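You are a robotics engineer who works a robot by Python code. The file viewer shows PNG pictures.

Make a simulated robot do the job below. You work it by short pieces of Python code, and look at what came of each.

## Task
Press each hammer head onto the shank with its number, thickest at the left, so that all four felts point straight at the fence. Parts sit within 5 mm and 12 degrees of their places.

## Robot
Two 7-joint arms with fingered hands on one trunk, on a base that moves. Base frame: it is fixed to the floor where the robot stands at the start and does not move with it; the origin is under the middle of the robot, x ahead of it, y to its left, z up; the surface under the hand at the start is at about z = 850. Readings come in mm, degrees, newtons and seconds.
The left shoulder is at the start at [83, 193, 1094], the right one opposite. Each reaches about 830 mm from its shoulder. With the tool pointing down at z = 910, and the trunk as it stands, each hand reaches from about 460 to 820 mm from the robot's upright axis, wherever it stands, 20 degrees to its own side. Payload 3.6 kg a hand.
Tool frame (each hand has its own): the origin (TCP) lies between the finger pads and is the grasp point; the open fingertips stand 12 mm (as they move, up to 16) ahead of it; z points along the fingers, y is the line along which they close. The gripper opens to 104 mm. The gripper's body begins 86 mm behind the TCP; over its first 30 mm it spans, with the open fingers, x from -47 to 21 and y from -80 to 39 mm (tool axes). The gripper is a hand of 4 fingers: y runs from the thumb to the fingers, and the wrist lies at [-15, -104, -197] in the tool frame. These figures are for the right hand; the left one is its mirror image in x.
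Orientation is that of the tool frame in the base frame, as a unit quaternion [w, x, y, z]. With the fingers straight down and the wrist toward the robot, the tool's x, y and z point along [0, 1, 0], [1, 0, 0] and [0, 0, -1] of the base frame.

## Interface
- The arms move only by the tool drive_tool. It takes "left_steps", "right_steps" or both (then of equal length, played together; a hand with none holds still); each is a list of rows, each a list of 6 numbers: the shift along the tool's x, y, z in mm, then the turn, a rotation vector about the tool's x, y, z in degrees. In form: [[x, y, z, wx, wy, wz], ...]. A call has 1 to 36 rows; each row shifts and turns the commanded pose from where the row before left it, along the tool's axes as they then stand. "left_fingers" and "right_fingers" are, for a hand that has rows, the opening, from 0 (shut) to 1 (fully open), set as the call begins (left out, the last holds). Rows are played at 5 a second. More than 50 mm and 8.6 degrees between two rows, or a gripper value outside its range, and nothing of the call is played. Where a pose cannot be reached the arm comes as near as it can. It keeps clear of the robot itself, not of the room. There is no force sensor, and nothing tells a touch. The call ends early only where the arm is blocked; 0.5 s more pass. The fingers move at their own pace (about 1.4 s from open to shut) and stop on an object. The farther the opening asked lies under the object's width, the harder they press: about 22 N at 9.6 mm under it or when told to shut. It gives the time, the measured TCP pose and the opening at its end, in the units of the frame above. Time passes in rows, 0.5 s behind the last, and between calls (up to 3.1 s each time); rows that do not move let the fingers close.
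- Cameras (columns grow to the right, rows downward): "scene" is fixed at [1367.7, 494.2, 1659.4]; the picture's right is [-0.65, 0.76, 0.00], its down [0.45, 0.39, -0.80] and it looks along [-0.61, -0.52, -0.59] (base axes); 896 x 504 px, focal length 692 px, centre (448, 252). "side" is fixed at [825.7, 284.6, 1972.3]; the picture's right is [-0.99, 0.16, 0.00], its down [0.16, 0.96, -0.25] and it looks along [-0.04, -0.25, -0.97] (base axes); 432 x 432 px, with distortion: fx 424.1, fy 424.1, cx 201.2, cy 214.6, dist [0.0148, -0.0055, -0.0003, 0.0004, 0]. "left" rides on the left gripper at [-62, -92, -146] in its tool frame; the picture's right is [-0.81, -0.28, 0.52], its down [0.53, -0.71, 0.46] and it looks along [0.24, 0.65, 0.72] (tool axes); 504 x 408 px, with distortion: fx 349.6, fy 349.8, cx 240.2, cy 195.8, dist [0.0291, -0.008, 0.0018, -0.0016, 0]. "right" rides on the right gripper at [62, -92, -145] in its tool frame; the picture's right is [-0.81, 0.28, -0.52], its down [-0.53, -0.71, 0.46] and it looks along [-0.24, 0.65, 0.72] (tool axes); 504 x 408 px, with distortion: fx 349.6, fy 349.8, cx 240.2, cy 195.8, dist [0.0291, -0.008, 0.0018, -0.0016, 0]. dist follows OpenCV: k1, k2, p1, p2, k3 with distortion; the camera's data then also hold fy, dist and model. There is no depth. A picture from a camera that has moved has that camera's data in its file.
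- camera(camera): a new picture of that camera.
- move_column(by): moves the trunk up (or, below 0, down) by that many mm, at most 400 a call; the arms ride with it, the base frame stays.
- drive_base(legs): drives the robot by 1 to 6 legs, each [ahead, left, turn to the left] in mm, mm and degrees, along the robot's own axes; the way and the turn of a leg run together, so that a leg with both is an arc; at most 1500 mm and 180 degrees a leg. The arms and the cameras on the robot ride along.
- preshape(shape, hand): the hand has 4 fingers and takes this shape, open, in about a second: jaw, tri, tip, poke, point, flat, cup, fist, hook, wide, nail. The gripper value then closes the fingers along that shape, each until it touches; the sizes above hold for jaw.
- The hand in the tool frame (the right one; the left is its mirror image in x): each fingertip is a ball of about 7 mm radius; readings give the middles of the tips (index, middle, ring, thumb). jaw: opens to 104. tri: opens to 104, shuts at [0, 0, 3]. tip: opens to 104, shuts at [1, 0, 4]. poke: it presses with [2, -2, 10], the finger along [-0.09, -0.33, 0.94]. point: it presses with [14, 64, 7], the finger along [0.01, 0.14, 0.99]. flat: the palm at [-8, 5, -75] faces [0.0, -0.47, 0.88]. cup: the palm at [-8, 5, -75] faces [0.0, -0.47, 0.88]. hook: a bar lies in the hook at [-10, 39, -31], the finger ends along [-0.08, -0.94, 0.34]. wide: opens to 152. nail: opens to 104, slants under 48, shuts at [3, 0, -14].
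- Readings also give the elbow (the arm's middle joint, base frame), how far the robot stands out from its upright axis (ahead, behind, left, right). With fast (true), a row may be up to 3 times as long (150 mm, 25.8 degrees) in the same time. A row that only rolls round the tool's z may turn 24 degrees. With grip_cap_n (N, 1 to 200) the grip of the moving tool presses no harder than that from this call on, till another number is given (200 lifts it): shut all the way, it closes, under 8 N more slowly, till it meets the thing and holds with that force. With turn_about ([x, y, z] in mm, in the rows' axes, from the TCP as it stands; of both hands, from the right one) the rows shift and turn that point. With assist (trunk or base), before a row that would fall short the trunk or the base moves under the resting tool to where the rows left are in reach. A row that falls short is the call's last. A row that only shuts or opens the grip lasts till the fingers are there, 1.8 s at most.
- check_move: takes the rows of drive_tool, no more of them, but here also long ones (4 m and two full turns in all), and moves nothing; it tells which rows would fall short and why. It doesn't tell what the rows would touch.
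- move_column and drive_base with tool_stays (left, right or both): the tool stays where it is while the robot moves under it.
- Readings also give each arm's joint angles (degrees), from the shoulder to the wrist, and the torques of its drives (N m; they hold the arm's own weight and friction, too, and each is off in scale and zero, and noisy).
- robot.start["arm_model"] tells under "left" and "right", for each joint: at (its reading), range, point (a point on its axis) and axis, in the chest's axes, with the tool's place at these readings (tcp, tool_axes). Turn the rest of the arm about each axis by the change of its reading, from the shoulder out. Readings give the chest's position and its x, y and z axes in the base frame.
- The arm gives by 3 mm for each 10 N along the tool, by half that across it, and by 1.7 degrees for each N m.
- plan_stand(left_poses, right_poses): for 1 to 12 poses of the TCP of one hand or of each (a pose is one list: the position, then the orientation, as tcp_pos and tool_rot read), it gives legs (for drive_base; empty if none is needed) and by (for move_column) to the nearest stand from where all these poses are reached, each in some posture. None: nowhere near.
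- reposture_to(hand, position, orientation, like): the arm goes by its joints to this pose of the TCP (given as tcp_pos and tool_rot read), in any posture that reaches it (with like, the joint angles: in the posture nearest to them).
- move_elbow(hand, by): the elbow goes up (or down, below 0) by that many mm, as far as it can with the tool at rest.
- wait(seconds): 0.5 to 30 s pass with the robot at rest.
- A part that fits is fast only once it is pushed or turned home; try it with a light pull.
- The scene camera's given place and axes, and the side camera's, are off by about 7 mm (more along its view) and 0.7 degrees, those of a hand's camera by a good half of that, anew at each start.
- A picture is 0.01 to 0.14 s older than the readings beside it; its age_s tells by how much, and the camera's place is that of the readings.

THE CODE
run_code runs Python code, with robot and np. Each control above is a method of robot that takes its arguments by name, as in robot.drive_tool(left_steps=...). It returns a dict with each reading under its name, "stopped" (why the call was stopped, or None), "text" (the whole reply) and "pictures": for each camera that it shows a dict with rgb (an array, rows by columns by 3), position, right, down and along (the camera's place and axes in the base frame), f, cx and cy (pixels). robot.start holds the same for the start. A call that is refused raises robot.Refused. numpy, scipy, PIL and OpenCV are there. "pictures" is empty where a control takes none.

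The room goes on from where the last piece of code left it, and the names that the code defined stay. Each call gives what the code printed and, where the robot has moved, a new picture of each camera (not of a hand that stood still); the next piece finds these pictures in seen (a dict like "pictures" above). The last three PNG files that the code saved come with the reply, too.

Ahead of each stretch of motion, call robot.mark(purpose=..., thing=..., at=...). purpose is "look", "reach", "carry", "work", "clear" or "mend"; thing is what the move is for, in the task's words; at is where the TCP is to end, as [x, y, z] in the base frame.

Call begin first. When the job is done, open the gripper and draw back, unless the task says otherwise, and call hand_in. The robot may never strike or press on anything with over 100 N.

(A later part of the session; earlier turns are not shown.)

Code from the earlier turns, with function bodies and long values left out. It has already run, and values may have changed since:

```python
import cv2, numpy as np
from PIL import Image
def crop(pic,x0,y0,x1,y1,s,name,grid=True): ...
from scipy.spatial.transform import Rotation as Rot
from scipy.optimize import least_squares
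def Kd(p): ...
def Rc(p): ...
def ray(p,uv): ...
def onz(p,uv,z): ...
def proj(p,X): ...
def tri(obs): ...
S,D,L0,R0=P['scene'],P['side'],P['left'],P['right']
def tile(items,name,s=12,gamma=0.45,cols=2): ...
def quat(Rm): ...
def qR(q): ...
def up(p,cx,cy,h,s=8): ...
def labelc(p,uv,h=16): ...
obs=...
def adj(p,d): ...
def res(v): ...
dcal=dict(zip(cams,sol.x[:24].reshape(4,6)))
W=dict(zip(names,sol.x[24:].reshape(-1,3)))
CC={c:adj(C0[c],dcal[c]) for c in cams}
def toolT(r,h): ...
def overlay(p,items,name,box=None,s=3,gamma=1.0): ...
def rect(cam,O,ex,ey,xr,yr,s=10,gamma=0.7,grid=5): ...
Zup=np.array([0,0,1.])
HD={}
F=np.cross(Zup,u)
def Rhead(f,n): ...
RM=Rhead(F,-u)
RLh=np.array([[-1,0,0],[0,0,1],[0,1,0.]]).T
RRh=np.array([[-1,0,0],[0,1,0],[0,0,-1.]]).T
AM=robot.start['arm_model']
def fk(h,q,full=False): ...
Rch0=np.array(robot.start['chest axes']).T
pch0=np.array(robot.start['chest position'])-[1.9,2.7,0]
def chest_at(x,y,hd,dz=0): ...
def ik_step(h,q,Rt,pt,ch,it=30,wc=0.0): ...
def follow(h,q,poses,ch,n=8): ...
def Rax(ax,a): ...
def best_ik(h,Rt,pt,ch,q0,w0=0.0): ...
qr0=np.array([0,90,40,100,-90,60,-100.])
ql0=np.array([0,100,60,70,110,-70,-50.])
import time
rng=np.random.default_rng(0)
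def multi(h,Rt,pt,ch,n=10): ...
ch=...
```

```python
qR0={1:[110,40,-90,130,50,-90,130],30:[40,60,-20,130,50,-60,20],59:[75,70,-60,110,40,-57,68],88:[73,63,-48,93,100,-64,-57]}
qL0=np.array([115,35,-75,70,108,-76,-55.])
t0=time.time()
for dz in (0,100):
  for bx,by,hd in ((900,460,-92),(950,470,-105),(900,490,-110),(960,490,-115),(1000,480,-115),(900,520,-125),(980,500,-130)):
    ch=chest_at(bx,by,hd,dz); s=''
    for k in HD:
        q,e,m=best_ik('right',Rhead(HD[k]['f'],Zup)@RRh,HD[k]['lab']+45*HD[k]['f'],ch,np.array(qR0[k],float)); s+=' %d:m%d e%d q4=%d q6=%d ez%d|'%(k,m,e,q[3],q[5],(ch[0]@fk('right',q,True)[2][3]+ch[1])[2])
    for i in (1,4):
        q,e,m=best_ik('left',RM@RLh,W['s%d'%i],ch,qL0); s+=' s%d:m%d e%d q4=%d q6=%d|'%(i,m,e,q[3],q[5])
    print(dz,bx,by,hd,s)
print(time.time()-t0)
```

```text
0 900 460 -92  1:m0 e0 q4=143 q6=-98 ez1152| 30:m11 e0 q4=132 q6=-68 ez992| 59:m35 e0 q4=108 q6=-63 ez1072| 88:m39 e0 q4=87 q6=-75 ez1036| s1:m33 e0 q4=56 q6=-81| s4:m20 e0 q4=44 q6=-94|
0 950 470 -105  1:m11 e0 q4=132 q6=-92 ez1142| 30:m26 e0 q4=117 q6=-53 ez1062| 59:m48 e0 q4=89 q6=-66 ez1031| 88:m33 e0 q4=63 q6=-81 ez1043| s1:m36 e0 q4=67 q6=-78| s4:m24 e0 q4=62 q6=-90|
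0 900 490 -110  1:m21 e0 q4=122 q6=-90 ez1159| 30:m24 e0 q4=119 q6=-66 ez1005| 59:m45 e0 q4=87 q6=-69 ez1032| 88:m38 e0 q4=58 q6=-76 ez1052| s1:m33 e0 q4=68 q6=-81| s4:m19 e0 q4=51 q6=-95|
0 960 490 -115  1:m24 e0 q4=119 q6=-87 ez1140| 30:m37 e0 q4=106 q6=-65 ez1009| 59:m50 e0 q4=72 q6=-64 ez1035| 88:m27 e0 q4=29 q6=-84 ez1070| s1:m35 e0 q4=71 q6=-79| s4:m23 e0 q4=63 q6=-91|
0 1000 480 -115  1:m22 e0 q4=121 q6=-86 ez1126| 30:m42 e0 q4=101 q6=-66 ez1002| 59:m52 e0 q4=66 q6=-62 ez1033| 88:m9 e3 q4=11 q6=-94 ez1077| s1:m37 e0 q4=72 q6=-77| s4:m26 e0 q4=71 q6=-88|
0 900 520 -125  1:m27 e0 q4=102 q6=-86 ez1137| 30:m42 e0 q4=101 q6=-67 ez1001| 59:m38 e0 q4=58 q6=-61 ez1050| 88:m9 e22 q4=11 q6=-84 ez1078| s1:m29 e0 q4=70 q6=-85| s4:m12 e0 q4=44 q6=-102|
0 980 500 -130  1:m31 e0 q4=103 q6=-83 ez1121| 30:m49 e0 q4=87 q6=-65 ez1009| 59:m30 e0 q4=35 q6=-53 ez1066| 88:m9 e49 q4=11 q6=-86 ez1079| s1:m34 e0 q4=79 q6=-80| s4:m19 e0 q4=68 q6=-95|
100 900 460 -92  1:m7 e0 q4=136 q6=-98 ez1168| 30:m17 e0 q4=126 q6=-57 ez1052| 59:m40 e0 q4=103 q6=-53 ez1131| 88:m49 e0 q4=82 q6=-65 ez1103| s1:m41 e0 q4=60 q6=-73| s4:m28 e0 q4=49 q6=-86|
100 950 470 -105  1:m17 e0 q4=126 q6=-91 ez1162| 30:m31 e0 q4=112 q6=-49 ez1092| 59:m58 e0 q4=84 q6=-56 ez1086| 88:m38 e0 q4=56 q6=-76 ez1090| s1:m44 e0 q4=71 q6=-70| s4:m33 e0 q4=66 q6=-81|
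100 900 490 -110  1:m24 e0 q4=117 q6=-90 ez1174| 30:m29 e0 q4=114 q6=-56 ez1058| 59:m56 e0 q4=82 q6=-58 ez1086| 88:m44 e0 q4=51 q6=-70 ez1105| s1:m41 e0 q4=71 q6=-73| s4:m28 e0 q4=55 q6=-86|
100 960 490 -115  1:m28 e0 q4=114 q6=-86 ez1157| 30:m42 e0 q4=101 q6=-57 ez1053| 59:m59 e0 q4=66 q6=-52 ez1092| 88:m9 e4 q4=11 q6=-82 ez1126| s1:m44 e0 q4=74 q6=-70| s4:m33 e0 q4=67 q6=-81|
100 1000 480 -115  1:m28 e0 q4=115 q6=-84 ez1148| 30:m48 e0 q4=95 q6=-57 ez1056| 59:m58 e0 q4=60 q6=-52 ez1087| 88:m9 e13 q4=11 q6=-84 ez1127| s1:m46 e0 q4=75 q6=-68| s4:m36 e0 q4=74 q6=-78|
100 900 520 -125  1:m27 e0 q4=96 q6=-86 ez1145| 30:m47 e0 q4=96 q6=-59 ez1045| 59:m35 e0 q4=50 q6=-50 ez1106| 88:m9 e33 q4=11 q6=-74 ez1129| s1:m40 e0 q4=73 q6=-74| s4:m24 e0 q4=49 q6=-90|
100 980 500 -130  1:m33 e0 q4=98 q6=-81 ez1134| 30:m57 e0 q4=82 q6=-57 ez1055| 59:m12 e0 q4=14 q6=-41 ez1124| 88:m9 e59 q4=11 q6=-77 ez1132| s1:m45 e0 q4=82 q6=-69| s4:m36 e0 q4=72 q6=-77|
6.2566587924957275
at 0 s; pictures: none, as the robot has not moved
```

```python
def leg_to(p0,p1):
    th=np.radians(p1[2]-p0[2]); d=Rax(Zup,-p0[2])[:2,:2]@(np.array(p1[:2])-p0[:2])
    V=np.eye(2) if abs(th)<1e-6 else np.array([[np.sin(th),-(1-np.cos(th))],[1-np.cos(th),np.sin(th)]])/th
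    return list(np.linalg.solve(V,d))+[p1[2]-p0[2]]
def leg_path(p0,leg,n=20):
    out=[]
    for s in np.linspace(0,1,n+1):
        th=np.radians(leg[2]*s); V=np.eye(2) if abs(th)<1e-6 else np.array([[np.sin(th),-(1-np.cos(th))],[1-np.cos(th),np.sin(th)]])/th
        out.append(np.r_[np.array(p0[:2])+Rax(Zup,p0[2])[:2,:2]@V@np.array(leg[:2])*s,p0[2]+leg[2]*s])
    return out
way=[np.array(w,float) for w in ([2,3,0],[230,640,-50],[925,490,-108])]
legs=[leg_to(way[i],way[i+1]) for i in range(2)]; print(np.array(legs))
path=sum([leg_path(way[i],legs[i]) for i in range(2)],[])
print('min dist to corner',min(np.hypot(p[0]-392,p[1]-326) for p in path))
s=0.25; xs=np.arange(-1200,2400,1/s); ys=np.arange(1800,-800,-1/s); XX,YY=np.meshgrid(xs,ys); pts=np.stack([XX.ravel(),YY.ravel(),0*XX.ravel()],1)
mos=np.zeros((len(ys),len(xs),3),np.uint8)
for c in 'LSD':
    cam=CC[c]; cc=(pts-cam['position'])@Rc(cam).T; uv=proj(cam,pts).astype(np.float32); H,Wd=cam['rgb'].shape[:2]
    ok=((cc[:,2]>0)&(np.hypot(cc[:,0],cc[:,1])<1.2*cc[:,2])&(uv[:,0]>0)&(uv[:,0]<Wd-1)&(uv[:,1]>0)&(uv[:,1]<H-1)).reshape(XX.shape)
    uv=uv.reshape(*XX.shape,2); im=cv2.remap(cam['rgb'],uv[...,0],uv[...,1],cv2.INTER_LINEAR); mos[ok]=im[ok]
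mp=lambda x,y:(int((x+1200)*s),int((1800-y)*s))
cv2.polylines(mos,[np.array([mp(392,326),mp(1680,278),mp(1655,-420),mp(368,-368)])],True,(255,255,0),1)
for p in path[::3]+[path[-1]]:
    Rz=Rax(Zup,p[2])[:2,:2]; cv2.polylines(mos,[np.array([mp(*(p[:2]+Rz@np.array(c))) for c in ([230,170],[230,-170],[-279,-200],[-279,200])])],True,(255,0,0),1)
Image.fromarray(mos).save('a.png')
```

```text
[[-64.6 695.5 -50. ]
 [292.2 682.4 -58. ]]
min dist to corner 323.4194188702572
at 0 s; pictures: a.png
```

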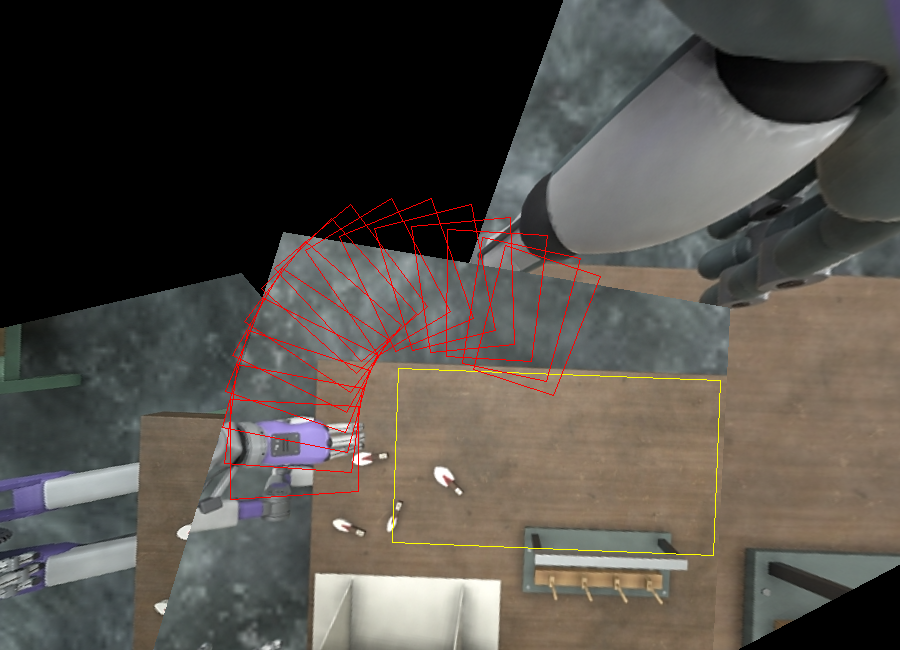

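```python
for tp in ([700,1250,1000],[1100,1200,1000]):
    print(robot.plan_stand(left_poses=[tp+[0,.707,.707,0]])['text'].replace('\n',' '))
robot.mark(purpose='reach',thing='hammer heads and shanks',at=[652,172,1250])
r=robot.move_column(by=100); print(r['text'])
```

```text
legs: [[300.0, 675.0, 0.0]] by: 0.0
legs: [[600.0, 675.0, 0.0]] by: 0.0
time: 1.8
left_tcp_pos: [515.1, 174.1, 1216.3]
left_tool_rot: [0.0, 0.707, 0.707, -0.001]
left_finger_gap: 103.4
left_shape: jaw
left_fingertips: [[-6.5, 57.5, 3.3], [11.3, 58.6, 4.0], [28.1, 59.8, -0.6], [0.0, -59.3, 2.1]]
left_joint angles: [3.0, 141.5, 42.9, 105.2, 108.1, -59.2, 52.0]
left_joint torques: [10.92, 4.03, 5.78, -4.31, -0.4, 0.27, 0.1]
left_elbow: [186.6, 371.3, 1419.2]
right_tcp_pos: [387.6, -161.8, 1249.1]
right_tool_rot: [0.0, 0.706, 0.708, -0.001]
right_finger_gap: 103.6
right_shape: jaw
right_fingertips: [[5.9, 58.7, 2.8], [-11.0, 59.9, 3.7], [-28.4, 58.5, 0.2], [0.3, -58.8, 2.3]]
right_joint angles: [24.8, 136.0, 42.2, 123.6, -62.9, 67.0, -121.4]
right_joint torques: [6.6, 4.27, 4.3, -5.57, -0.42, -0.32, 0.01]
right_elbow: [93.2, -393.6, 1429.6]
trunk travel left (down, up): [-425.0, 111.0]
robot x, y, heading: [2.0, 2.7, -0.0]
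stands out: [592.0, 260.0, 449.0, 471.0]
chest position: [47.6, -1.0, 1200.2]
chest axes: [[0.8973, 0.0, -0.4415], [0.0, 1.0, -0.0001], [0.4415, 0.0001, 0.8973]]
at 2 s; pictures: scene, right, left, side
```

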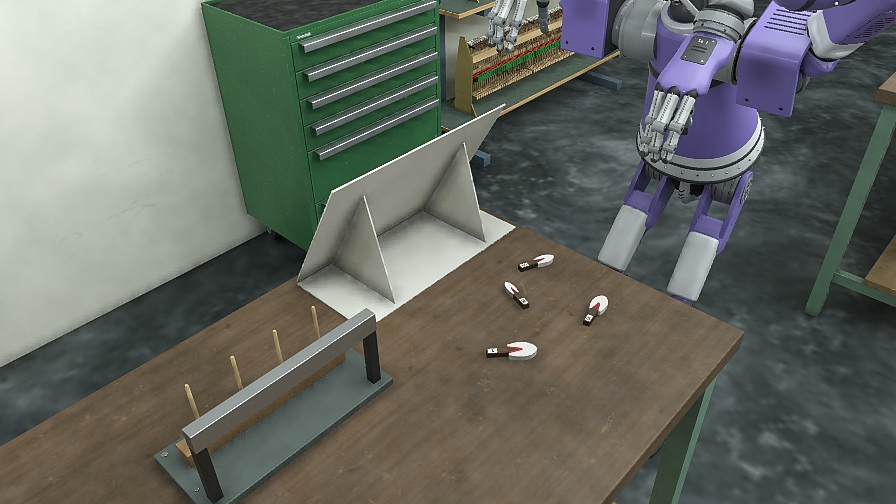

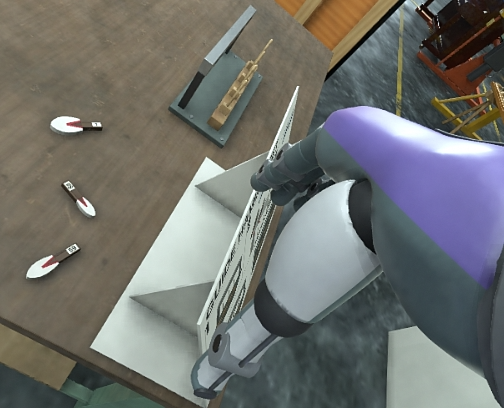

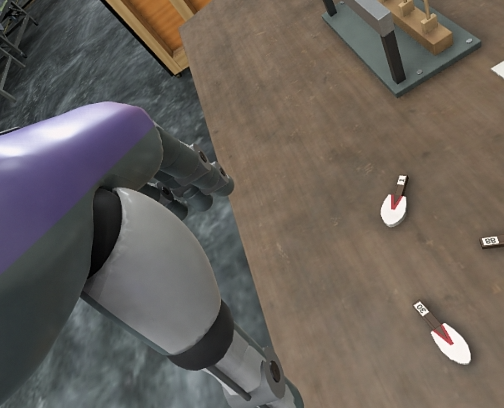

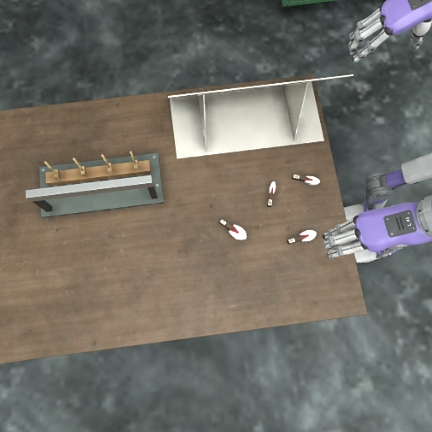

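```python
V1={k:dict(v) for k,v in seen.items()}; r1=r
R1=adj(V1['right'],dcal['R']); L1=adj(V1['left'],dcal['L'])
et2,e=tri([(CC['S'],(505,104.5)),(CC['D'],(352.5,75.5)),(R1,(197.5,323))]);print(et2,e)
eb=onz(CC['S'],(297.5,284),856);print(eb)
ex=W['et']-et2;ex/=np.linalg.norm(ex);ey=W['et']-eb;ey-=ex*(ey@ex);Ln=np.linalg.norm(ey);ey/=Ln;print(Ln,ey*100)
nn=np.cross(ex,ey)
Image.fromarray(rect(R1,et2+nn*2,ex,ey,(-10,430),(-310,10),2.5,gamma=1,grid=0)).save('a.png')
crop(V1['right'],180,80,310,400,4,'b.png')
```

```text
[ 391.9 -196.9 1117. ] [0.9, 0.6, 1.3]
[ 802.6 -356.1  856. ]
296.1860127933102 [ 2.2 47.5 88. ]
at 2 s; pictures: a.png, b.png
```

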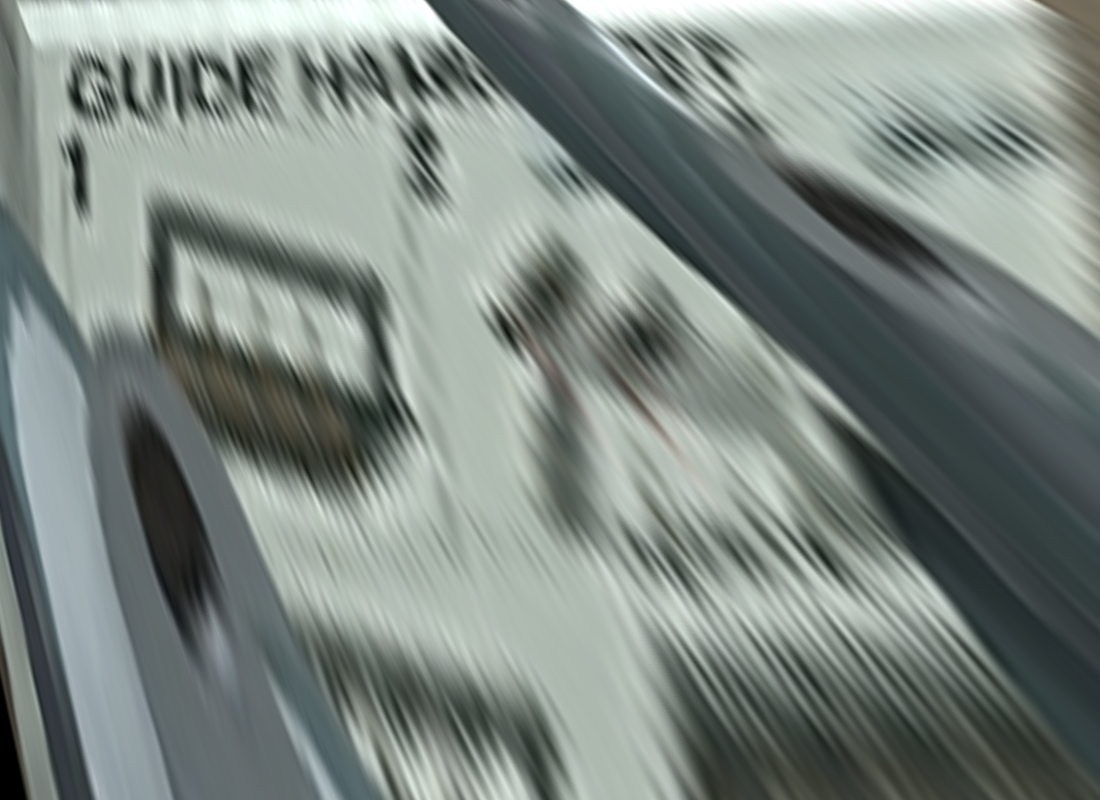

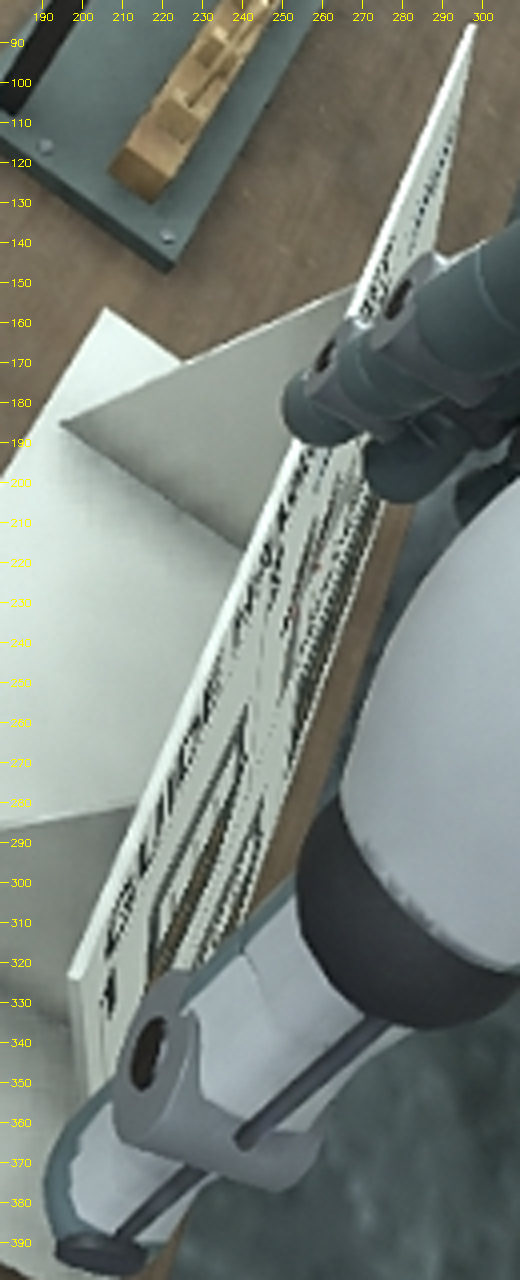

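```python
way=[np.array(w,float) for w in ([2,2.7,0],[230,650,-50],[920,490,-108])]
legs=[[round(float(x),1) for x in leg_to(way[i],way[i+1])] for i in range(2)]; print(legs)
robot.mark(purpose='reach',thing='hammer heads and shanks',at=[924,-51,1216])
r=robot.drive_base(legs=legs); print(r['text'])
```

```text
[[-69.1, 705.2, -50.0], [301.4, 675.3, -58.0]]
time: 14.8
left_tcp_pos: [926.1, -64.3, 1217.9]
left_tool_rot: [0.0, 0.987, -0.16, -0.001]
left_finger_gap: 103.4
left_shape: jaw
left_fingertips: [[-6.5, 57.5, 3.3], [11.3, 58.6, 4.0], [28.1, 59.8, -0.6], [0.0, -59.3, 2.1]]
left_joint angles: [3.2, 141.5, 42.9, 105.2, 108.1, -59.3, 52.0]
left_joint torques: [10.67, 4.3, 5.66, -4.29, -0.46, 0.34, 0.11]
left_elbow: [1217.8, 186.0, 1419.5]
right_tcp_pos: [647.8, 165.4, 1249.5]
right_tool_rot: [0.0, 0.987, -0.16, 0.0]
right_finger_gap: 103.6
right_shape: jaw
right_fingertips: [[5.9, 58.7, 2.8], [-11.0, 59.9, 3.7], [-28.4, 58.5, 0.2], [0.3, -58.8, 2.3]]
right_joint angles: [24.9, 136.0, 42.2, 123.5, -62.9, 67.0, -121.4]
right_joint torques: [6.17, 4.68, 4.01, -5.28, -0.49, -0.38, 0.05]
right_elbow: [521.4, 519.1, 1428.0]
trunk travel left (down, up): [-423.0, 113.0]
robot x, y, heading: [925.8, 478.9, -108.4]
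stands out: [591.0, 260.0, 450.0, 471.0]
chest position: [908.6, 435.1, 1199.8]
chest axes: [[-0.284, -0.8512, -0.4413], [0.9486, -0.3164, -0.0002], [-0.1394, -0.4187, 0.8973]]
cut short: leg 1, 2
at 15 s; pictures: scene, right, left, side
```

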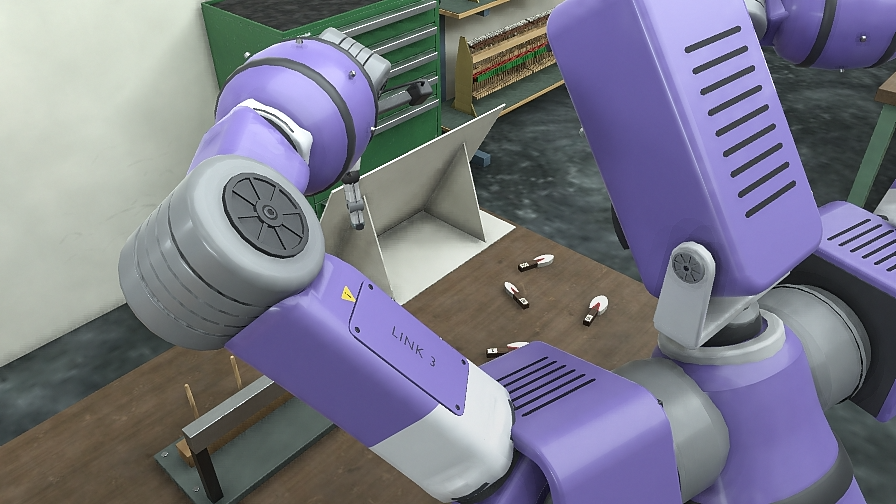

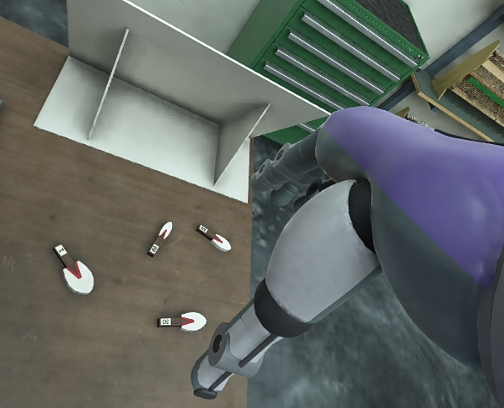

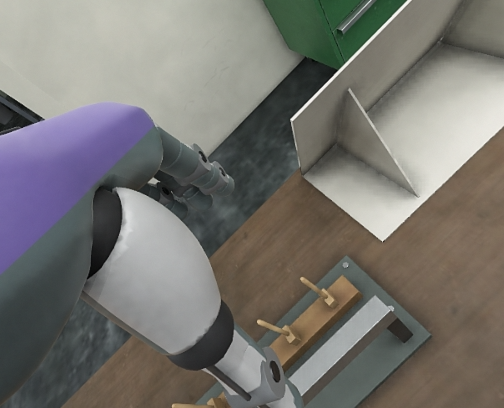

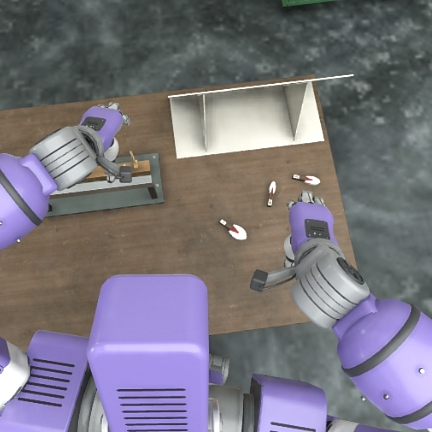

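```python
print(r['stopped'])
V2={k:dict(v) for k,v in seen.items()}; r2=r
R2=adj(V2['right'],dcal['R']); L2=adj(V2['left'],dcal['L'])
W['et2']=et2
def patches(cam,keys,name=None,h=10,s=12,cols=6,Wd=None):
    Wd=Wd or W; ims=[]
    for k in keys:
        uv=proj(cam,Wd[k]); H,Wi=cam['rgb'].shape[:2]
        if (np.array(Wd[k])-cam['position'])@cam['along']<=0 or not(2<uv[0]<Wi-2 and 2<uv[1]<H-2): continue
        c,x0,y0,_=up(cam,round(uv[0]),round(uv[1]),h,s); c=(np.clip(c/255,0,1)**0.75*255).astype(np.uint8)
        cv2.drawMarker(c,(int((uv[0]-x0+.5)*s),int((uv[1]-y0+.5)*s)),(255,0,0),cv2.MARKER_CROSS,8,1)
        cv2.putText(c,'%s %.1f,%.1f'%(k,uv[0],uv[1]),(2,12),cv2.FONT_HERSHEY_SIMPLEX,0.45,(0,255,255),1); ims.append(c)
    while len(ims)%cols: ims.append(np.zeros_like(ims[0]))
    im=np.vstack([np.hstack(ims[i:i+cols]) for i in range(0,len(ims),cols)])
    if name: Image.fromarray(im).save(name)
    return im
patches(R2,list(W),'a.png');patches(L2,list(W),'b.png');patches(L1,list(W),'c.png')
```

```text
None
at 15 s; pictures: a.png, b.png, c.png
```

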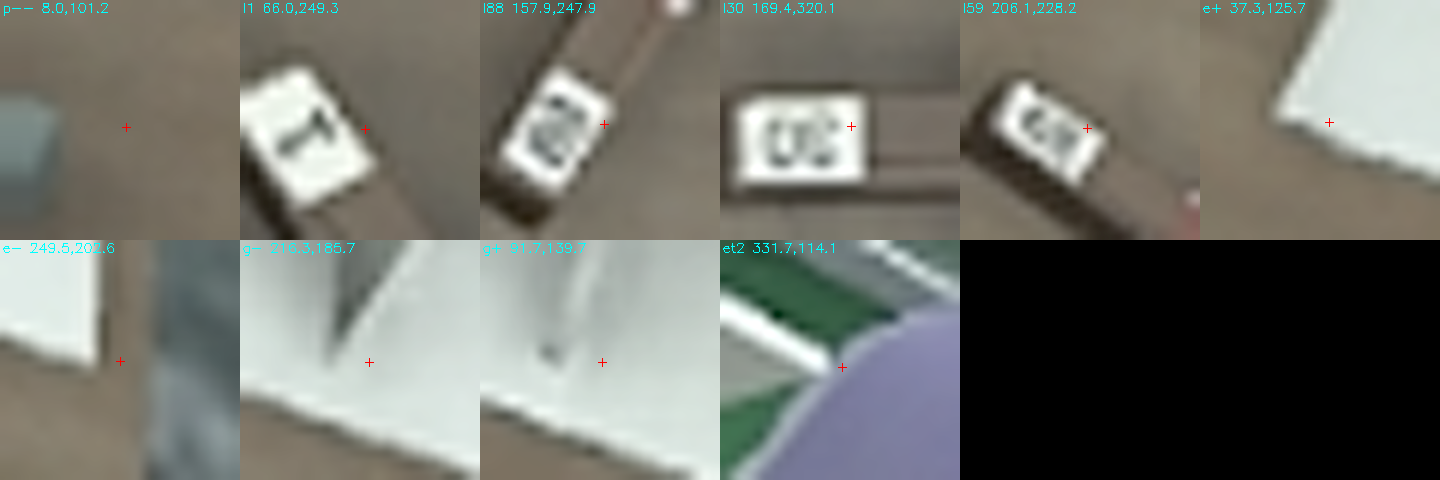

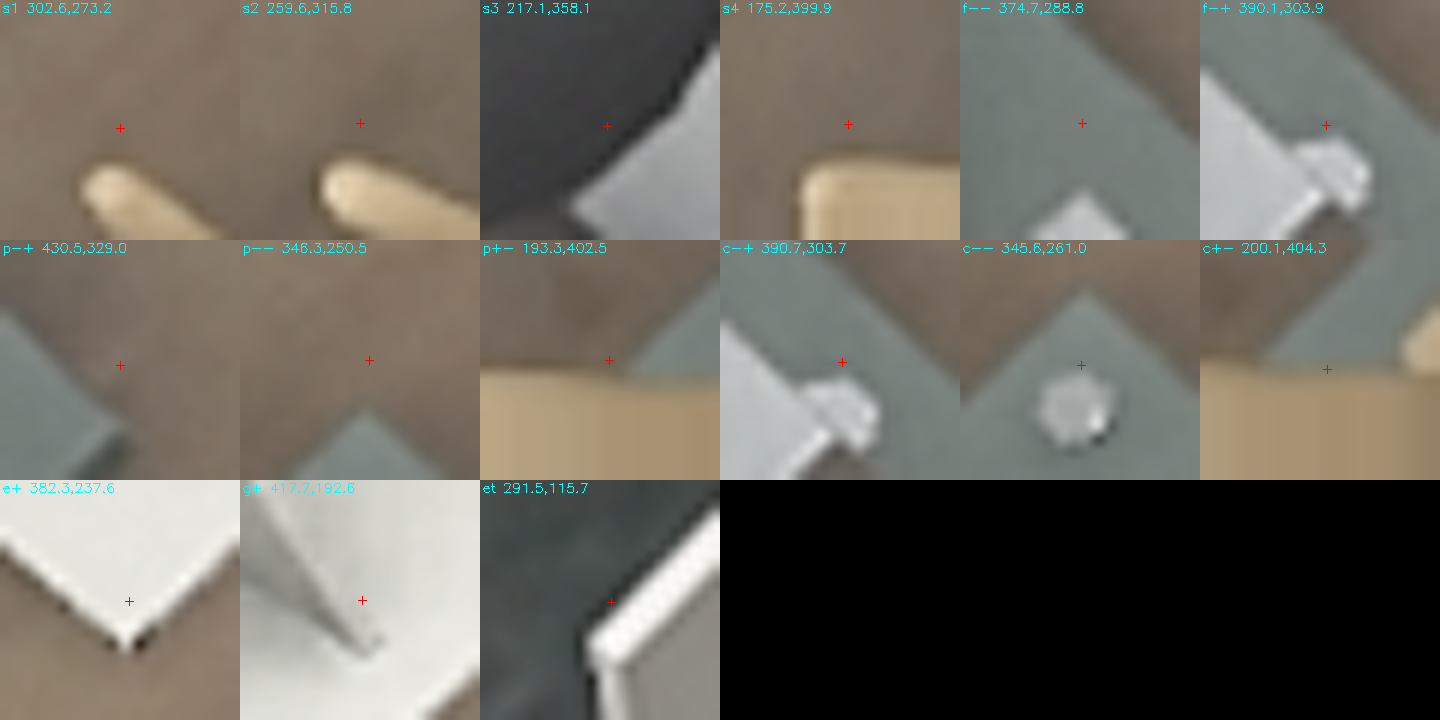

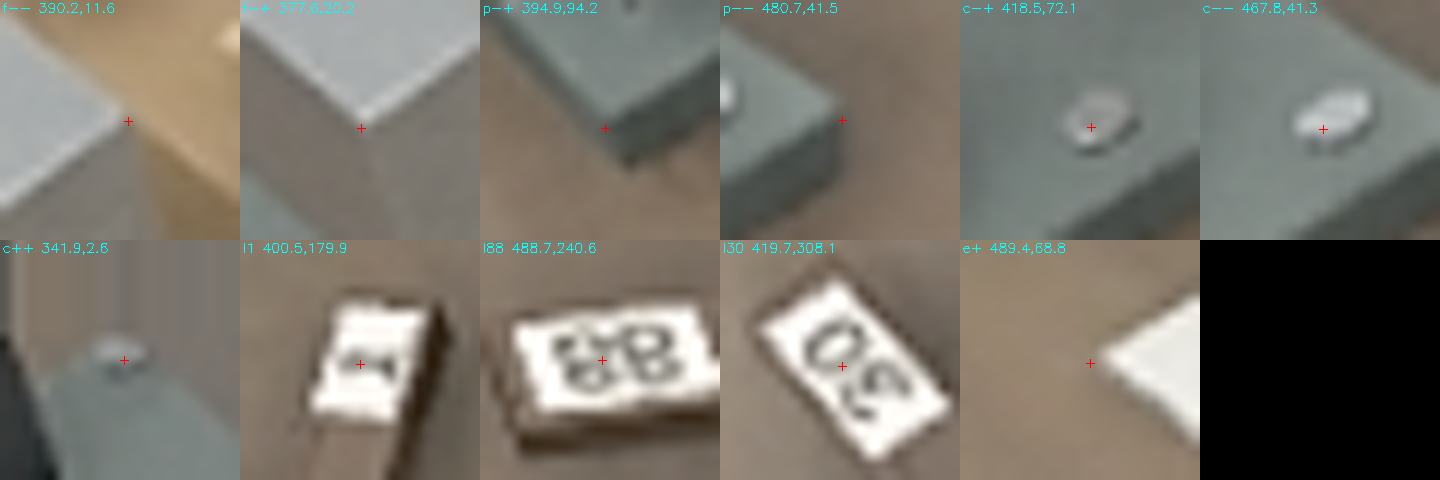

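```python
VIEWS={'S':dict(p=S,cam='S',post=False),'D':dict(p=D,cam='D',post=False),'R':dict(p=R0,cam='R',post=False),'L':dict(p=L0,cam='L',post=False),
 'R1':dict(p=V1['right'],cam='R',post=False),'L1':dict(p=V1['left'],cam='L',post=False),
 'R2':dict(p=V2['right'],cam='R',post=True),'L2':dict(p=V2['left'],cam='L',post=True)}
def addoff(vn,cam,offs,s=12):
    for k,o in offs.items(): obs.setdefault(k,{})[vn]=tuple(proj(cam,W[k])+np.array(o)/s)
addoff('R2',R2,{'p--':(-66,-17),'e+':(-52,-7),'e-':(-25,9),'g-':(-40,0),'g+':(-46,0)})
addoff('L2',L2,{'s1':(-17,59),'s2':(-17,60),'f--':(0,67),'f-+':(-1,67),'p-+':(3,59),'p--':(-4,48),'c--':(-5,45),'e+':(-2,50),'g+':(12,52),'et':(-15,50)})
addoff('L1',L1,{'f--':(1,-2),'f-+':(1,-4),'p-+':(7,-6),'p--':(1,-13),'c-+':(8,-10),'c--':(9,-13),'e+':(10,-6)})
for k in ('l1','l88','l30','l59'): obs[k]['R2']=labelc(R2,proj(R2,W[k])+[-4,1])
for k in ('l1','l88','l30'): obs[k]['L1']=labelc(L1,proj(L1,W[k]))
for k in ('l1','l88','l59'): obs[k]['R1']=labelc(R1,proj(R1,W[k]))
def adj2(p,d):
    q=adj(p,d[:6]); k=1+d[6]/100; q['f']=p['f']*k; q['fy']=p.get('fy',p['f'])*k; return q
def move_cam(p,Rm,t):
    q=dict(p); q['position']=Rm@p['position']+t
    for a in ('right','down','along'): q[a]=Rm@p[a]
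    return q
GROUPS=[['s1','s2','s3','s4'],['f--','f-+','f+-','f++'],['p-+','p--','p+-'],['l1','l30','l59','l88'],['e+','e-','g-','g+']]
def run_ba(sf=0.01,sodo=(5,5,0.4),verbose=True,extra=None):
    global W,CAL,CAM,ODO
    names=[k for k in obs if len(obs[k])>1]; vn=list(VIEWS); hv=[v for v in vn if VIEWS[v]['cam'] in 'RL']
    sg={'S':[6,6,15,.6,.6,.6,sf],'D':[6,6,15,.6,.6,.6,sf],'R':[3,3,10,.35,.35,.35,sf],'L':[3,3,10,.35,.35,.35,sf]}
    def unpack(v):
        cal=dict(zip('SDRL',v[:28].reshape(4,7))); odo=v[28:31]; nz=dict(zip(hv,v[31:31+6*len(hv)].reshape(-1,6))); X=v[31+6*len(hv):].reshape(-1,3)
        Ro=Rax(Zup,odo[2]); c0=np.array([925,480,0.]); to=c0-Ro@c0+[odo[0],odo[1],0]
        cam={}
        for n in vn:
            w=VIEWS[n]; d=cal[w['cam']].copy()
            if n in nz: d[:6]+=nz[n]
            cam[n]=adj2(w['p'],d)
            if not w['post']: cam[n]=move_cam(cam[n],Ro,to)
        return cal,odo,nz,cam,dict(zip(names,X))
    byv={n:[k for k in names if n in obs[k]] for n in vn}
    def res(v):
        cal,odo,nz,cam,Z=unpack(v); r=[]
        for n in vn:
            if byv[n]: r.append(((np.atleast_2d(proj(cam[n],[Z[k] for k in byv[n]]))-np.array([obs[k][n] for k in byv[n]]))/np.array([0.15 if k[0]=='l' else 0.35 for k in byv[n]])[:,None]).ravel())
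        for c in cal: r.append(cal[c]/sg[c])
        r.append(odo/sodo)
        for n in nz: r.append(nz[n]/[.5,.5,.5,.08,.08,.08])
        for g in GROUPS:
            z=np.array([Z[k][2] for k in g if k in Z]); r.append((z-z.mean())/0.3)
        if extra: r.append(extra(cal,cam,Z))
        return np.concatenate(r)
    v0=np.r_[np.concatenate([CAL[c] for c in 'SDRL']),np.zeros(3+6*len(hv)),np.concatenate([W[k] for k in names])]
    s=least_squares(res,v0,loss='soft_l1',f_scale=2)
    CAL,ODO,nz,CAM,Z=unpack(s.x); W.update(Z); sd=np.sqrt(np.diag(np.linalg.inv(s.jac.T@s.jac)))
    with np.printoptions(precision=2):
        print('cost',s.cost,'odo',ODO,sd[28:31])
        for i,c in enumerate('SDRL'): print(c,CAL[c],sd[7*i:7*i+7])
        if verbose:
            for n in nz: print(n,nz[n])
    if verbose:
        for k in names: print(k,W[k],{n:round(float(np.linalg.norm(proj(CAM[n],W[k])-uv)),1) for n,uv in obs[k].items()})
CAL={c:np.r_[dcal[c],0] for c in 'SDRL'}
run_ba(0.01,verbose=False); run_ba(0.01,(0.01,0.01,0.001),verbose=False); run_ba(1.5,(0.01,0.01,0.001),verbose=False); run_ba(1.5)
```

```text
cost 35.39596929397335 odo [ 1.52 -0.04 -0.14] [3.48 3.24 0.1 ]
S [  0.48   3.73 -25.84   0.19  -0.02  -0.53  -0.  ] [3.65 3.6  6.42 0.11 0.16 0.14 0.01]
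D [ 2.54 -4.2   4.96  0.16 -0.16 -0.15  0.  ] [3.26 3.45 5.6  0.16 0.13 0.18 0.01]
R [ -1.07  -0.54 -13.35   0.08   0.1    0.15  -0.  ] [2.2  2.15 3.72 0.13 0.12 0.15 0.01]
L [ 1.31 -1.87  6.21  0.01  0.18 -0.01  0.  ] [2.28 2.02 3.4  0.13 0.12 0.15 0.01]
cost 36.48952669791035 odo [ 0.  0. -0.] [0.01 0.01 0.  ]
S [  0.31   4.11 -25.82   0.17  -0.02  -0.57  -0.  ] [3.21 2.96 6.21 0.1  0.15 0.14 0.01]
D [ 2.33 -3.94  5.01  0.15 -0.16 -0.17  0.  ] [2.74 3.18 5.57 0.16 0.13 0.18 0.01]
R [ -1.1   -0.66 -13.17   0.04   0.09   0.17  -0.  ] [1.84 1.82 2.96 0.12 0.12 0.15 0.01]
L [ 1.23 -1.93  6.22 -0.01  0.2   0.    0.  ] [1.94 1.73 2.57 0.13 0.12 0.15 0.01]
cost 35.51994248363933 odo [ 0.  0. -0.] [0.01 0.01 0.  ]
S [  0.42   4.55 -22.36   0.14  -0.02  -0.54   0.01] [3.23 2.98 9.06 0.11 0.16 0.14 0.69]
D [ 2.48 -3.2   2.73  0.09 -0.17 -0.14  0.5 ] [2.88 3.33 9.72 0.17 0.14 0.18 0.86]
R [ -1.17  -0.75 -12.01   0.02   0.1    0.19   0.07] [1.85 1.84 3.81 0.14 0.12 0.15 0.49]
L [ 1.14 -1.83  4.66 -0.04  0.06  0.03  0.76] [1.97 1.74 2.94 0.13 0.16 0.15 0.59]
cost 34.3097830309717 odo [ 1.38  0.16 -0.15] [3.47 3.24 0.1 ]
S [  0.5    4.12 -23.2    0.18  -0.01  -0.5    0.03] [3.66 3.61 9.25 0.11 0.16 0.15 0.69]
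D [ 2.78 -3.6   1.98  0.11 -0.16 -0.12  0.53] [3.38 3.58 9.77 0.17 0.14 0.18 0.86]
R [ -1.04  -0.64 -11.12   0.08   0.11   0.16  -0.15] [2.19 2.16 4.48 0.15 0.12 0.15 0.51]
L [ 1.34 -1.81  4.67 -0.02  0.05  0.01  0.75] [2.31 2.03 3.68 0.14 0.16 0.16 0.59]
R [ 0.03 -0.14  0.03 -0.04  0.    0.04]
L [ 0.25 -0.05 -0.15  0.   -0.04  0.04]
R1 [-0.24  0.   -0.12  0.02  0.05 -0.04]
L1 [ 0.04 -0.03  0.22  0.    0.   -0.05]
R2 [ 0.17  0.12  0.06  0.02 -0.04  0.01]
L2 [-0.25  0.03 -0.06 -0.01  0.04  0.01]
s1 [ 924.  -153.4  991.4] {'S': 0.2, 'D': 0.1, 'R': 0.3, 'L2': 0.2}
s2 [ 993.8 -156.1  991.4] {'S': 0.1, 'D': 0.3, 'R': 0.2, 'L2': 0.0}
s3 [1063.8 -158.7  991.5] {'S': 0.2, 'D': 0.1, 'R': 0.4}
s4 [1133.6 -161.5  991.4] {'S': 0.1, 'D': 0.1, 'R': 0.2}
f-- [ 882.4  -81.  1001.1] {'S': 0.1, 'D': 0.5, 'R': 0.1, 'L2': 0.2, 'L1': 0.2}
f-+ [ 883.4  -62.  1001.1] {'S': 0.4, 'D': 0.3, 'R': 0.1, 'L2': 0.2, 'L1': 0.1}
f+- [1181.1  -93.  1001.2] {'S': 0.1, 'D': 0.1}
f++ [1181.9  -73.9 1001.2] {'S': 0.2, 'D': 0.3}
p-+ [868.7 -51.3 861.8] {'S': 0.5, 'D': 0.1, 'R': 0.1, 'L': 0.1, 'L2': 0.2, 'L1': 0.1}
p-- [ 863.1 -195.5  861.9] {'D': 0.3, 'R': 0.4, 'R2': 0.2, 'L2': 0.2, 'L1': 0.2}
p+- [1190.5 -207.3  862. ] {'S': 0.1, 'D': 0.2, 'R': 0.5}
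c-+ [ 878.1 -100.8  865.6] {'D': 0.3, 'R': 0.2, 'L': 0.0, 'L1': 0.3}
c-- [ 875.  -183.8  865.6] {'D': 0.3, 'R': 0.1, 'L2': 0.1, 'L1': 0.1}
c+- [1179.9 -196.   865. ] {'S': 0.1, 'D': 0.2, 'R': 0.0}
c++ [1183.  -113.3  864.4] {'S': 0.2, 'R': 0.4}
l1 [719.2  31.1 861.2] {'S': 0.1, 'R': 0.1, 'L': 0.1, 'D': 0.0, 'R2': 0.1, 'L1': 0.1, 'R1': 0.1}
l88 [584.2  -1.9 861.3] {'S': 0.0, 'R': 0.1, 'L': 0.1, 'D': 0.1, 'R2': 0.1, 'L1': 0.0, 'R1': 0.0}
l30 [549.5 111.  861.7] {'S': 0.1, 'L': 0.1, 'D': 0.0, 'R2': 0.1, 'L1': 0.1}
l59 [497.6 -62.  861.2] {'S': 0.2, 'R': 0.0, 'D': 0.1, 'R2': 0.1, 'R1': 0.1}
e+ [ 813.6 -173.5  852.7] {'R': 0.1, 'D': 0.0, 'L': 0.1, 'R2': 0.3, 'L2': 0.3, 'L1': 0.1}
e- [ 394.1 -155.6  852.7] {'R': 0.2, 'D': 0.5, 'S': 0.3, 'R2': 0.6}
g- [ 477.1 -170.8  852.7] {'R': 0.3, 'D': 0.7, 'S': 0.9, 'R2': 0.5}
g+ [ 729.1 -181.2  852.6] {'R': 0.0, 'D': 0.6, 'S': 0.4, 'R2': 0.2, 'L2': 0.5}
et [ 812.2 -216.  1114.4] {'D': 0.3, 'S': 0.2, 'R': 0.4, 'L2': 0.1}
at 15 s; pictures: none, as the robot has not moved
```

```python
robot.mark(purpose='reach',thing='hammer head 1',at=[686,64,858])
r=robot.preshape(shape='tri',hand='right'); r=robot.preshape(shape='tri',hand='left'); print(r['text'])
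```

```text
time: 16.6
left_tcp_pos: [925.9, -64.1, 1218.0]
left_tool_rot: [0.0, 0.987, -0.16, -0.001]
left_finger_gap: 102.0
left_shape: tri
left_fingertips: [[-7.9, 57.8, 2.8], [9.2, 59.4, 3.8], [24.3, -5.5, -51.9], [-0.7, -59.5, 1.6]]
left_joint angles: [3.2, 141.5, 42.9, 105.2, 108.1, -59.3, 52.0]
left_joint torques: [10.71, 4.5, 5.61, -4.6, -0.43, 0.36, 0.11]
left_elbow: [1217.8, 186.0, 1419.5]
right_tcp_pos: [647.6, 165.6, 1249.5]
right_tool_rot: [0.0, 0.987, -0.16, 0.001]
right_finger_gap: 102.0
right_shape: tri
right_fingertips: [[8.7, 57.6, 3.5], [-8.1, 59.4, 3.4], [-25.5, -6.3, -54.4], [0.5, -59.9, 2.0]]
right_joint angles: [24.9, 136.0, 42.2, 123.5, -62.9, 67.0, -121.4]
right_joint torques: [6.03, 4.69, 4.06, -5.32, -0.52, -0.39, 0.04]
right_elbow: [521.4, 519.1, 1428.0]
trunk travel left (down, up): [-423.0, 113.0]
robot x, y, heading: [925.8, 478.8, -108.4]
stands out: [591.0, 260.0, 449.0, 471.0]
chest position: [908.4, 435.2, 1199.8]
chest axes: [[-0.284, -0.8513, -0.4412], [0.9486, -0.3164, 0.0], [-0.1396, -0.4186, 0.8974]]
at 17 s; pictures: scene, side
```

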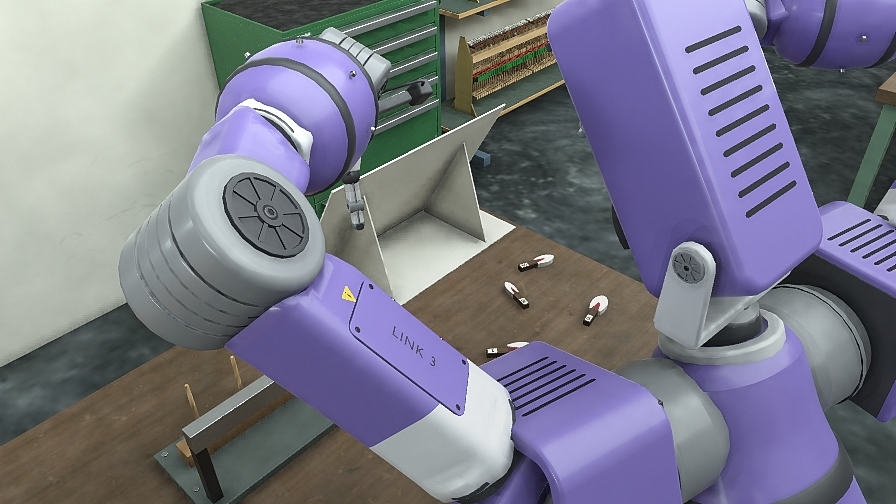

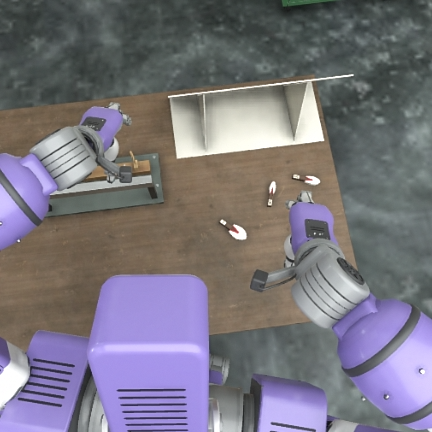

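```python
def chest(r): return np.array(r['chest axes']).T,np.array(r['chest position'],float)
ch=chest(r)
u=W['s4']-W['s1'];u[2]=0;u/=np.linalg.norm(u);F=np.cross(Zup,u); RM=Rhead(F,-u); print(u*100)
# nominal camera mounts in tool frames
MNT={}
for h in ('left','right'):
    Rm,t=toolT(r2,h); p=V2[h]; MNT[h]=(Rm.T@(p['position']-t),Rc(p)@Rm); print(h,MNT[h][0])
def vcam(h,Rm,t,cal=True):
    p=dict(V2[h]); p['position']=t+Rm@MNT[h][0]; p['right'],p['down'],p['along']=MNT[h][1]@Rm.T
    return adj2(p,CAL[h[0].upper()]) if cal else p
mask=np.ones((408,504),np.uint8)
cv2.fillPoly(mask,[np.array([(0,130),(105,98),(145,105),(235,175),(235,200),(190,225),(235,320),(290,365),(305,408),(0,408)])],0)
dm=cv2.distanceTransform(cv2.copyMakeBorder(mask,1,1,1,1,cv2.BORDER_CONSTANT),cv2.DIST_L2,5)[1:-1,1:-1]
def vis(cam,X):
    if (X-cam['position'])@cam['along']<50: return -1
    uv=proj(cam,X)
    return dm[int(uv[1]),int(uv[0])] if 0<=uv[0]<504 and 0<=uv[1]<408 else -1
labs=[W['s%d'%i]-15*F+[0,0,-115] for i in (1,2,3,4)]
Rcur,tcur=toolT(r,'left'); out=[]
sh=ch[0]@np.array(AM['left']['point'][1])+ch[1]; print('shoulder',sh)
for it in range(30000):
    Rm=Rax(Zup,rng.uniform(30,150))@Rot.from_rotvec(np.radians(np.r_[rng.uniform(-45,45,2),0])).as_matrix()@Rcur
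    d=np.array([rng.uniform(-.35,.35),-1,rng.uniform(-.1,.3)]); wr=sh+575*d/np.linalg.norm(d); t=wr-Rm@np.array([15,-104,-197.])
    if t[2]<1045 or t[0]<930: continue
    cam=vcam('left',Rm,t); v=[vis(cam,x) for x in labs]
    sc=[-(cam['position']-x)@F/np.linalg.norm(cam['position']-x)**2*350*(vv>8) for x,vv in zip(labs,v)]
    nt=sum(vis(cam,W['s%d'%i])>8 for i in (1,2,3,4))
    out.append((sum(sc)+max(sc[0],sc[3])+0.03*nt,Rm,t,sc,nt,np.degrees(Rot.from_matrix(Rm@Rcur.T).magnitude()),np.degrees(Rot.from_matrix(Rm@(RM@RLh).T).magnitude()),cam['position']))
out.sort(key=lambda o:-o[0])
with np.printoptions(precision=2):
  for o in out[:6]+[o for o in out if o[5]<85][:4]:
    m=multi('left',o[1],o[2],ch,5)
    print(round(o[0],2),o[2].round(),np.array(o[3]),o[4],round(o[5]),round(o[6]),o[7].round(),o[1][:,2],[(x[0].round(),round(x[1])) for x in m[:2]])
```

```text
[99.9 -3.8  0. ]
left [ -64.2  -92.7 -146.2]
right [  62.3  -89.3 -144.8]
shoulder [1085.4  357.2 1191. ]
1.76 [1025. -167. 1050.] [0.27 0.32 0.36 0.36] 3 129 167 [1101. -276. 1172.] [-0.85  0.15 -0.51] [(array([ 129.,   44., -109.,   46.,  130.,  -99.,  116.]), 16), (array([ 135.,    6.,  126.,   46., -118., -104.,   73.]), 11)]
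1.71 [1021. -172. 1056.] [0.26 0.31 0.34 0.34] 4 141 153 [1105. -275. 1178.] [-0.8   0.02 -0.6 ] [(array([ 131.,   42., -112.,   46.,  130., -100.,  132.]), 15), (array([ 131.,   42., -111.,   46.,  -50.,  101.,  -48.]), 14)]
1.67 [1040. -144. 1049.] [0.26 0.3  0.33 0.33] 4 116 179 [1084. -267. 1174.] [-0.78  0.35 -0.52] [(array([ 133.,   43., -119.,   46.,  -48.,  102.,  -81.]), 13), (array([ 132.,   44., -116.,   46.,  130., -103.,  100.]), 12)]
1.63 [1050. -187. 1049.] [0.26 0.3  0.33 0.33] 3 120 174 [1099. -282. 1194.] [-0.75  0.13 -0.64] [(array([ 132.,   44., -113.,   46.,  -59.,   96.,  -70.]), 19), (array([ 130.,   44., -106.,   46.,  116.,  -98.,  111.]), 17)]
1.63 [1030. -134. 1055.] [0.27 0.31 0.32 0.31] 4 120 174 [1056. -264. 1177.] [-0.68  0.36 -0.64] [(array([ 136.,    1.,  125.,   46., -132., -107.,   67.]), 8), (array([ 136.,   38., -124.,   46.,  -49.,  107.,  -71.]), 8)]
1.6 [1036. -144. 1060.] [0.25 0.29 0.31 0.31] 4 121 174 [1081. -268. 1184.] [-0.76  0.3  -0.58] [(array([ 135.,   41., -121.,   46.,  -48.,  104.,  -72.]), 11), (array([ 134.,   42., -118.,   46.,  130., -105.,  109.]), 10)]
1.33 [1057. -212. 1054.] [0.27 0.28 0.26 0.23] 1 78 150 [ 984. -265. 1210.] [-0.23  0.31 -0.92] [(array([ 134.,   33., -115.,   46.,   95.,  -96.,   82.]), 19), (array([115.,  -7.,  65.,  46., -87., -99.,  34.]), 16)]
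1.22 [1215. -318. 1063.] [0.   0.   0.   0.61] 0 84 150 [1039. -300. 1096.] [ 0.65 -0.2  -0.73] [(array([ 88.,  15.,  -1.,  46., -64., -76.,  55.]), 38), (array([  88.,   13.,    2.,   46.,  113.,   74., -126.]), 36)]
1.21 [1056. -225. 1061.] [0.25 0.25 0.24 0.21] 0 70 142 [ 970. -260. 1216.] [-0.16  0.29 -0.94] [(array([120., -10.,  75.,  46., -97., -90.,  28.]), 13), (array([-48., 147.,  73.,  46.,  85., -95.,  76.]), 0)]
1.17 [1083. -228. 1062.] [0.22 0.24 0.24 0.23] 0 74 144 [1036. -267. 1232.] [-0.38  0.26 -0.89] [(array([124.,  -3.,  86.,  46., -95., -90.,  26.]), 20), (array([-45., 140.,  66.,  46., 100., -88.,  74.]), 7)]
at 17 s; pictures: none, as the robot has not moved
```

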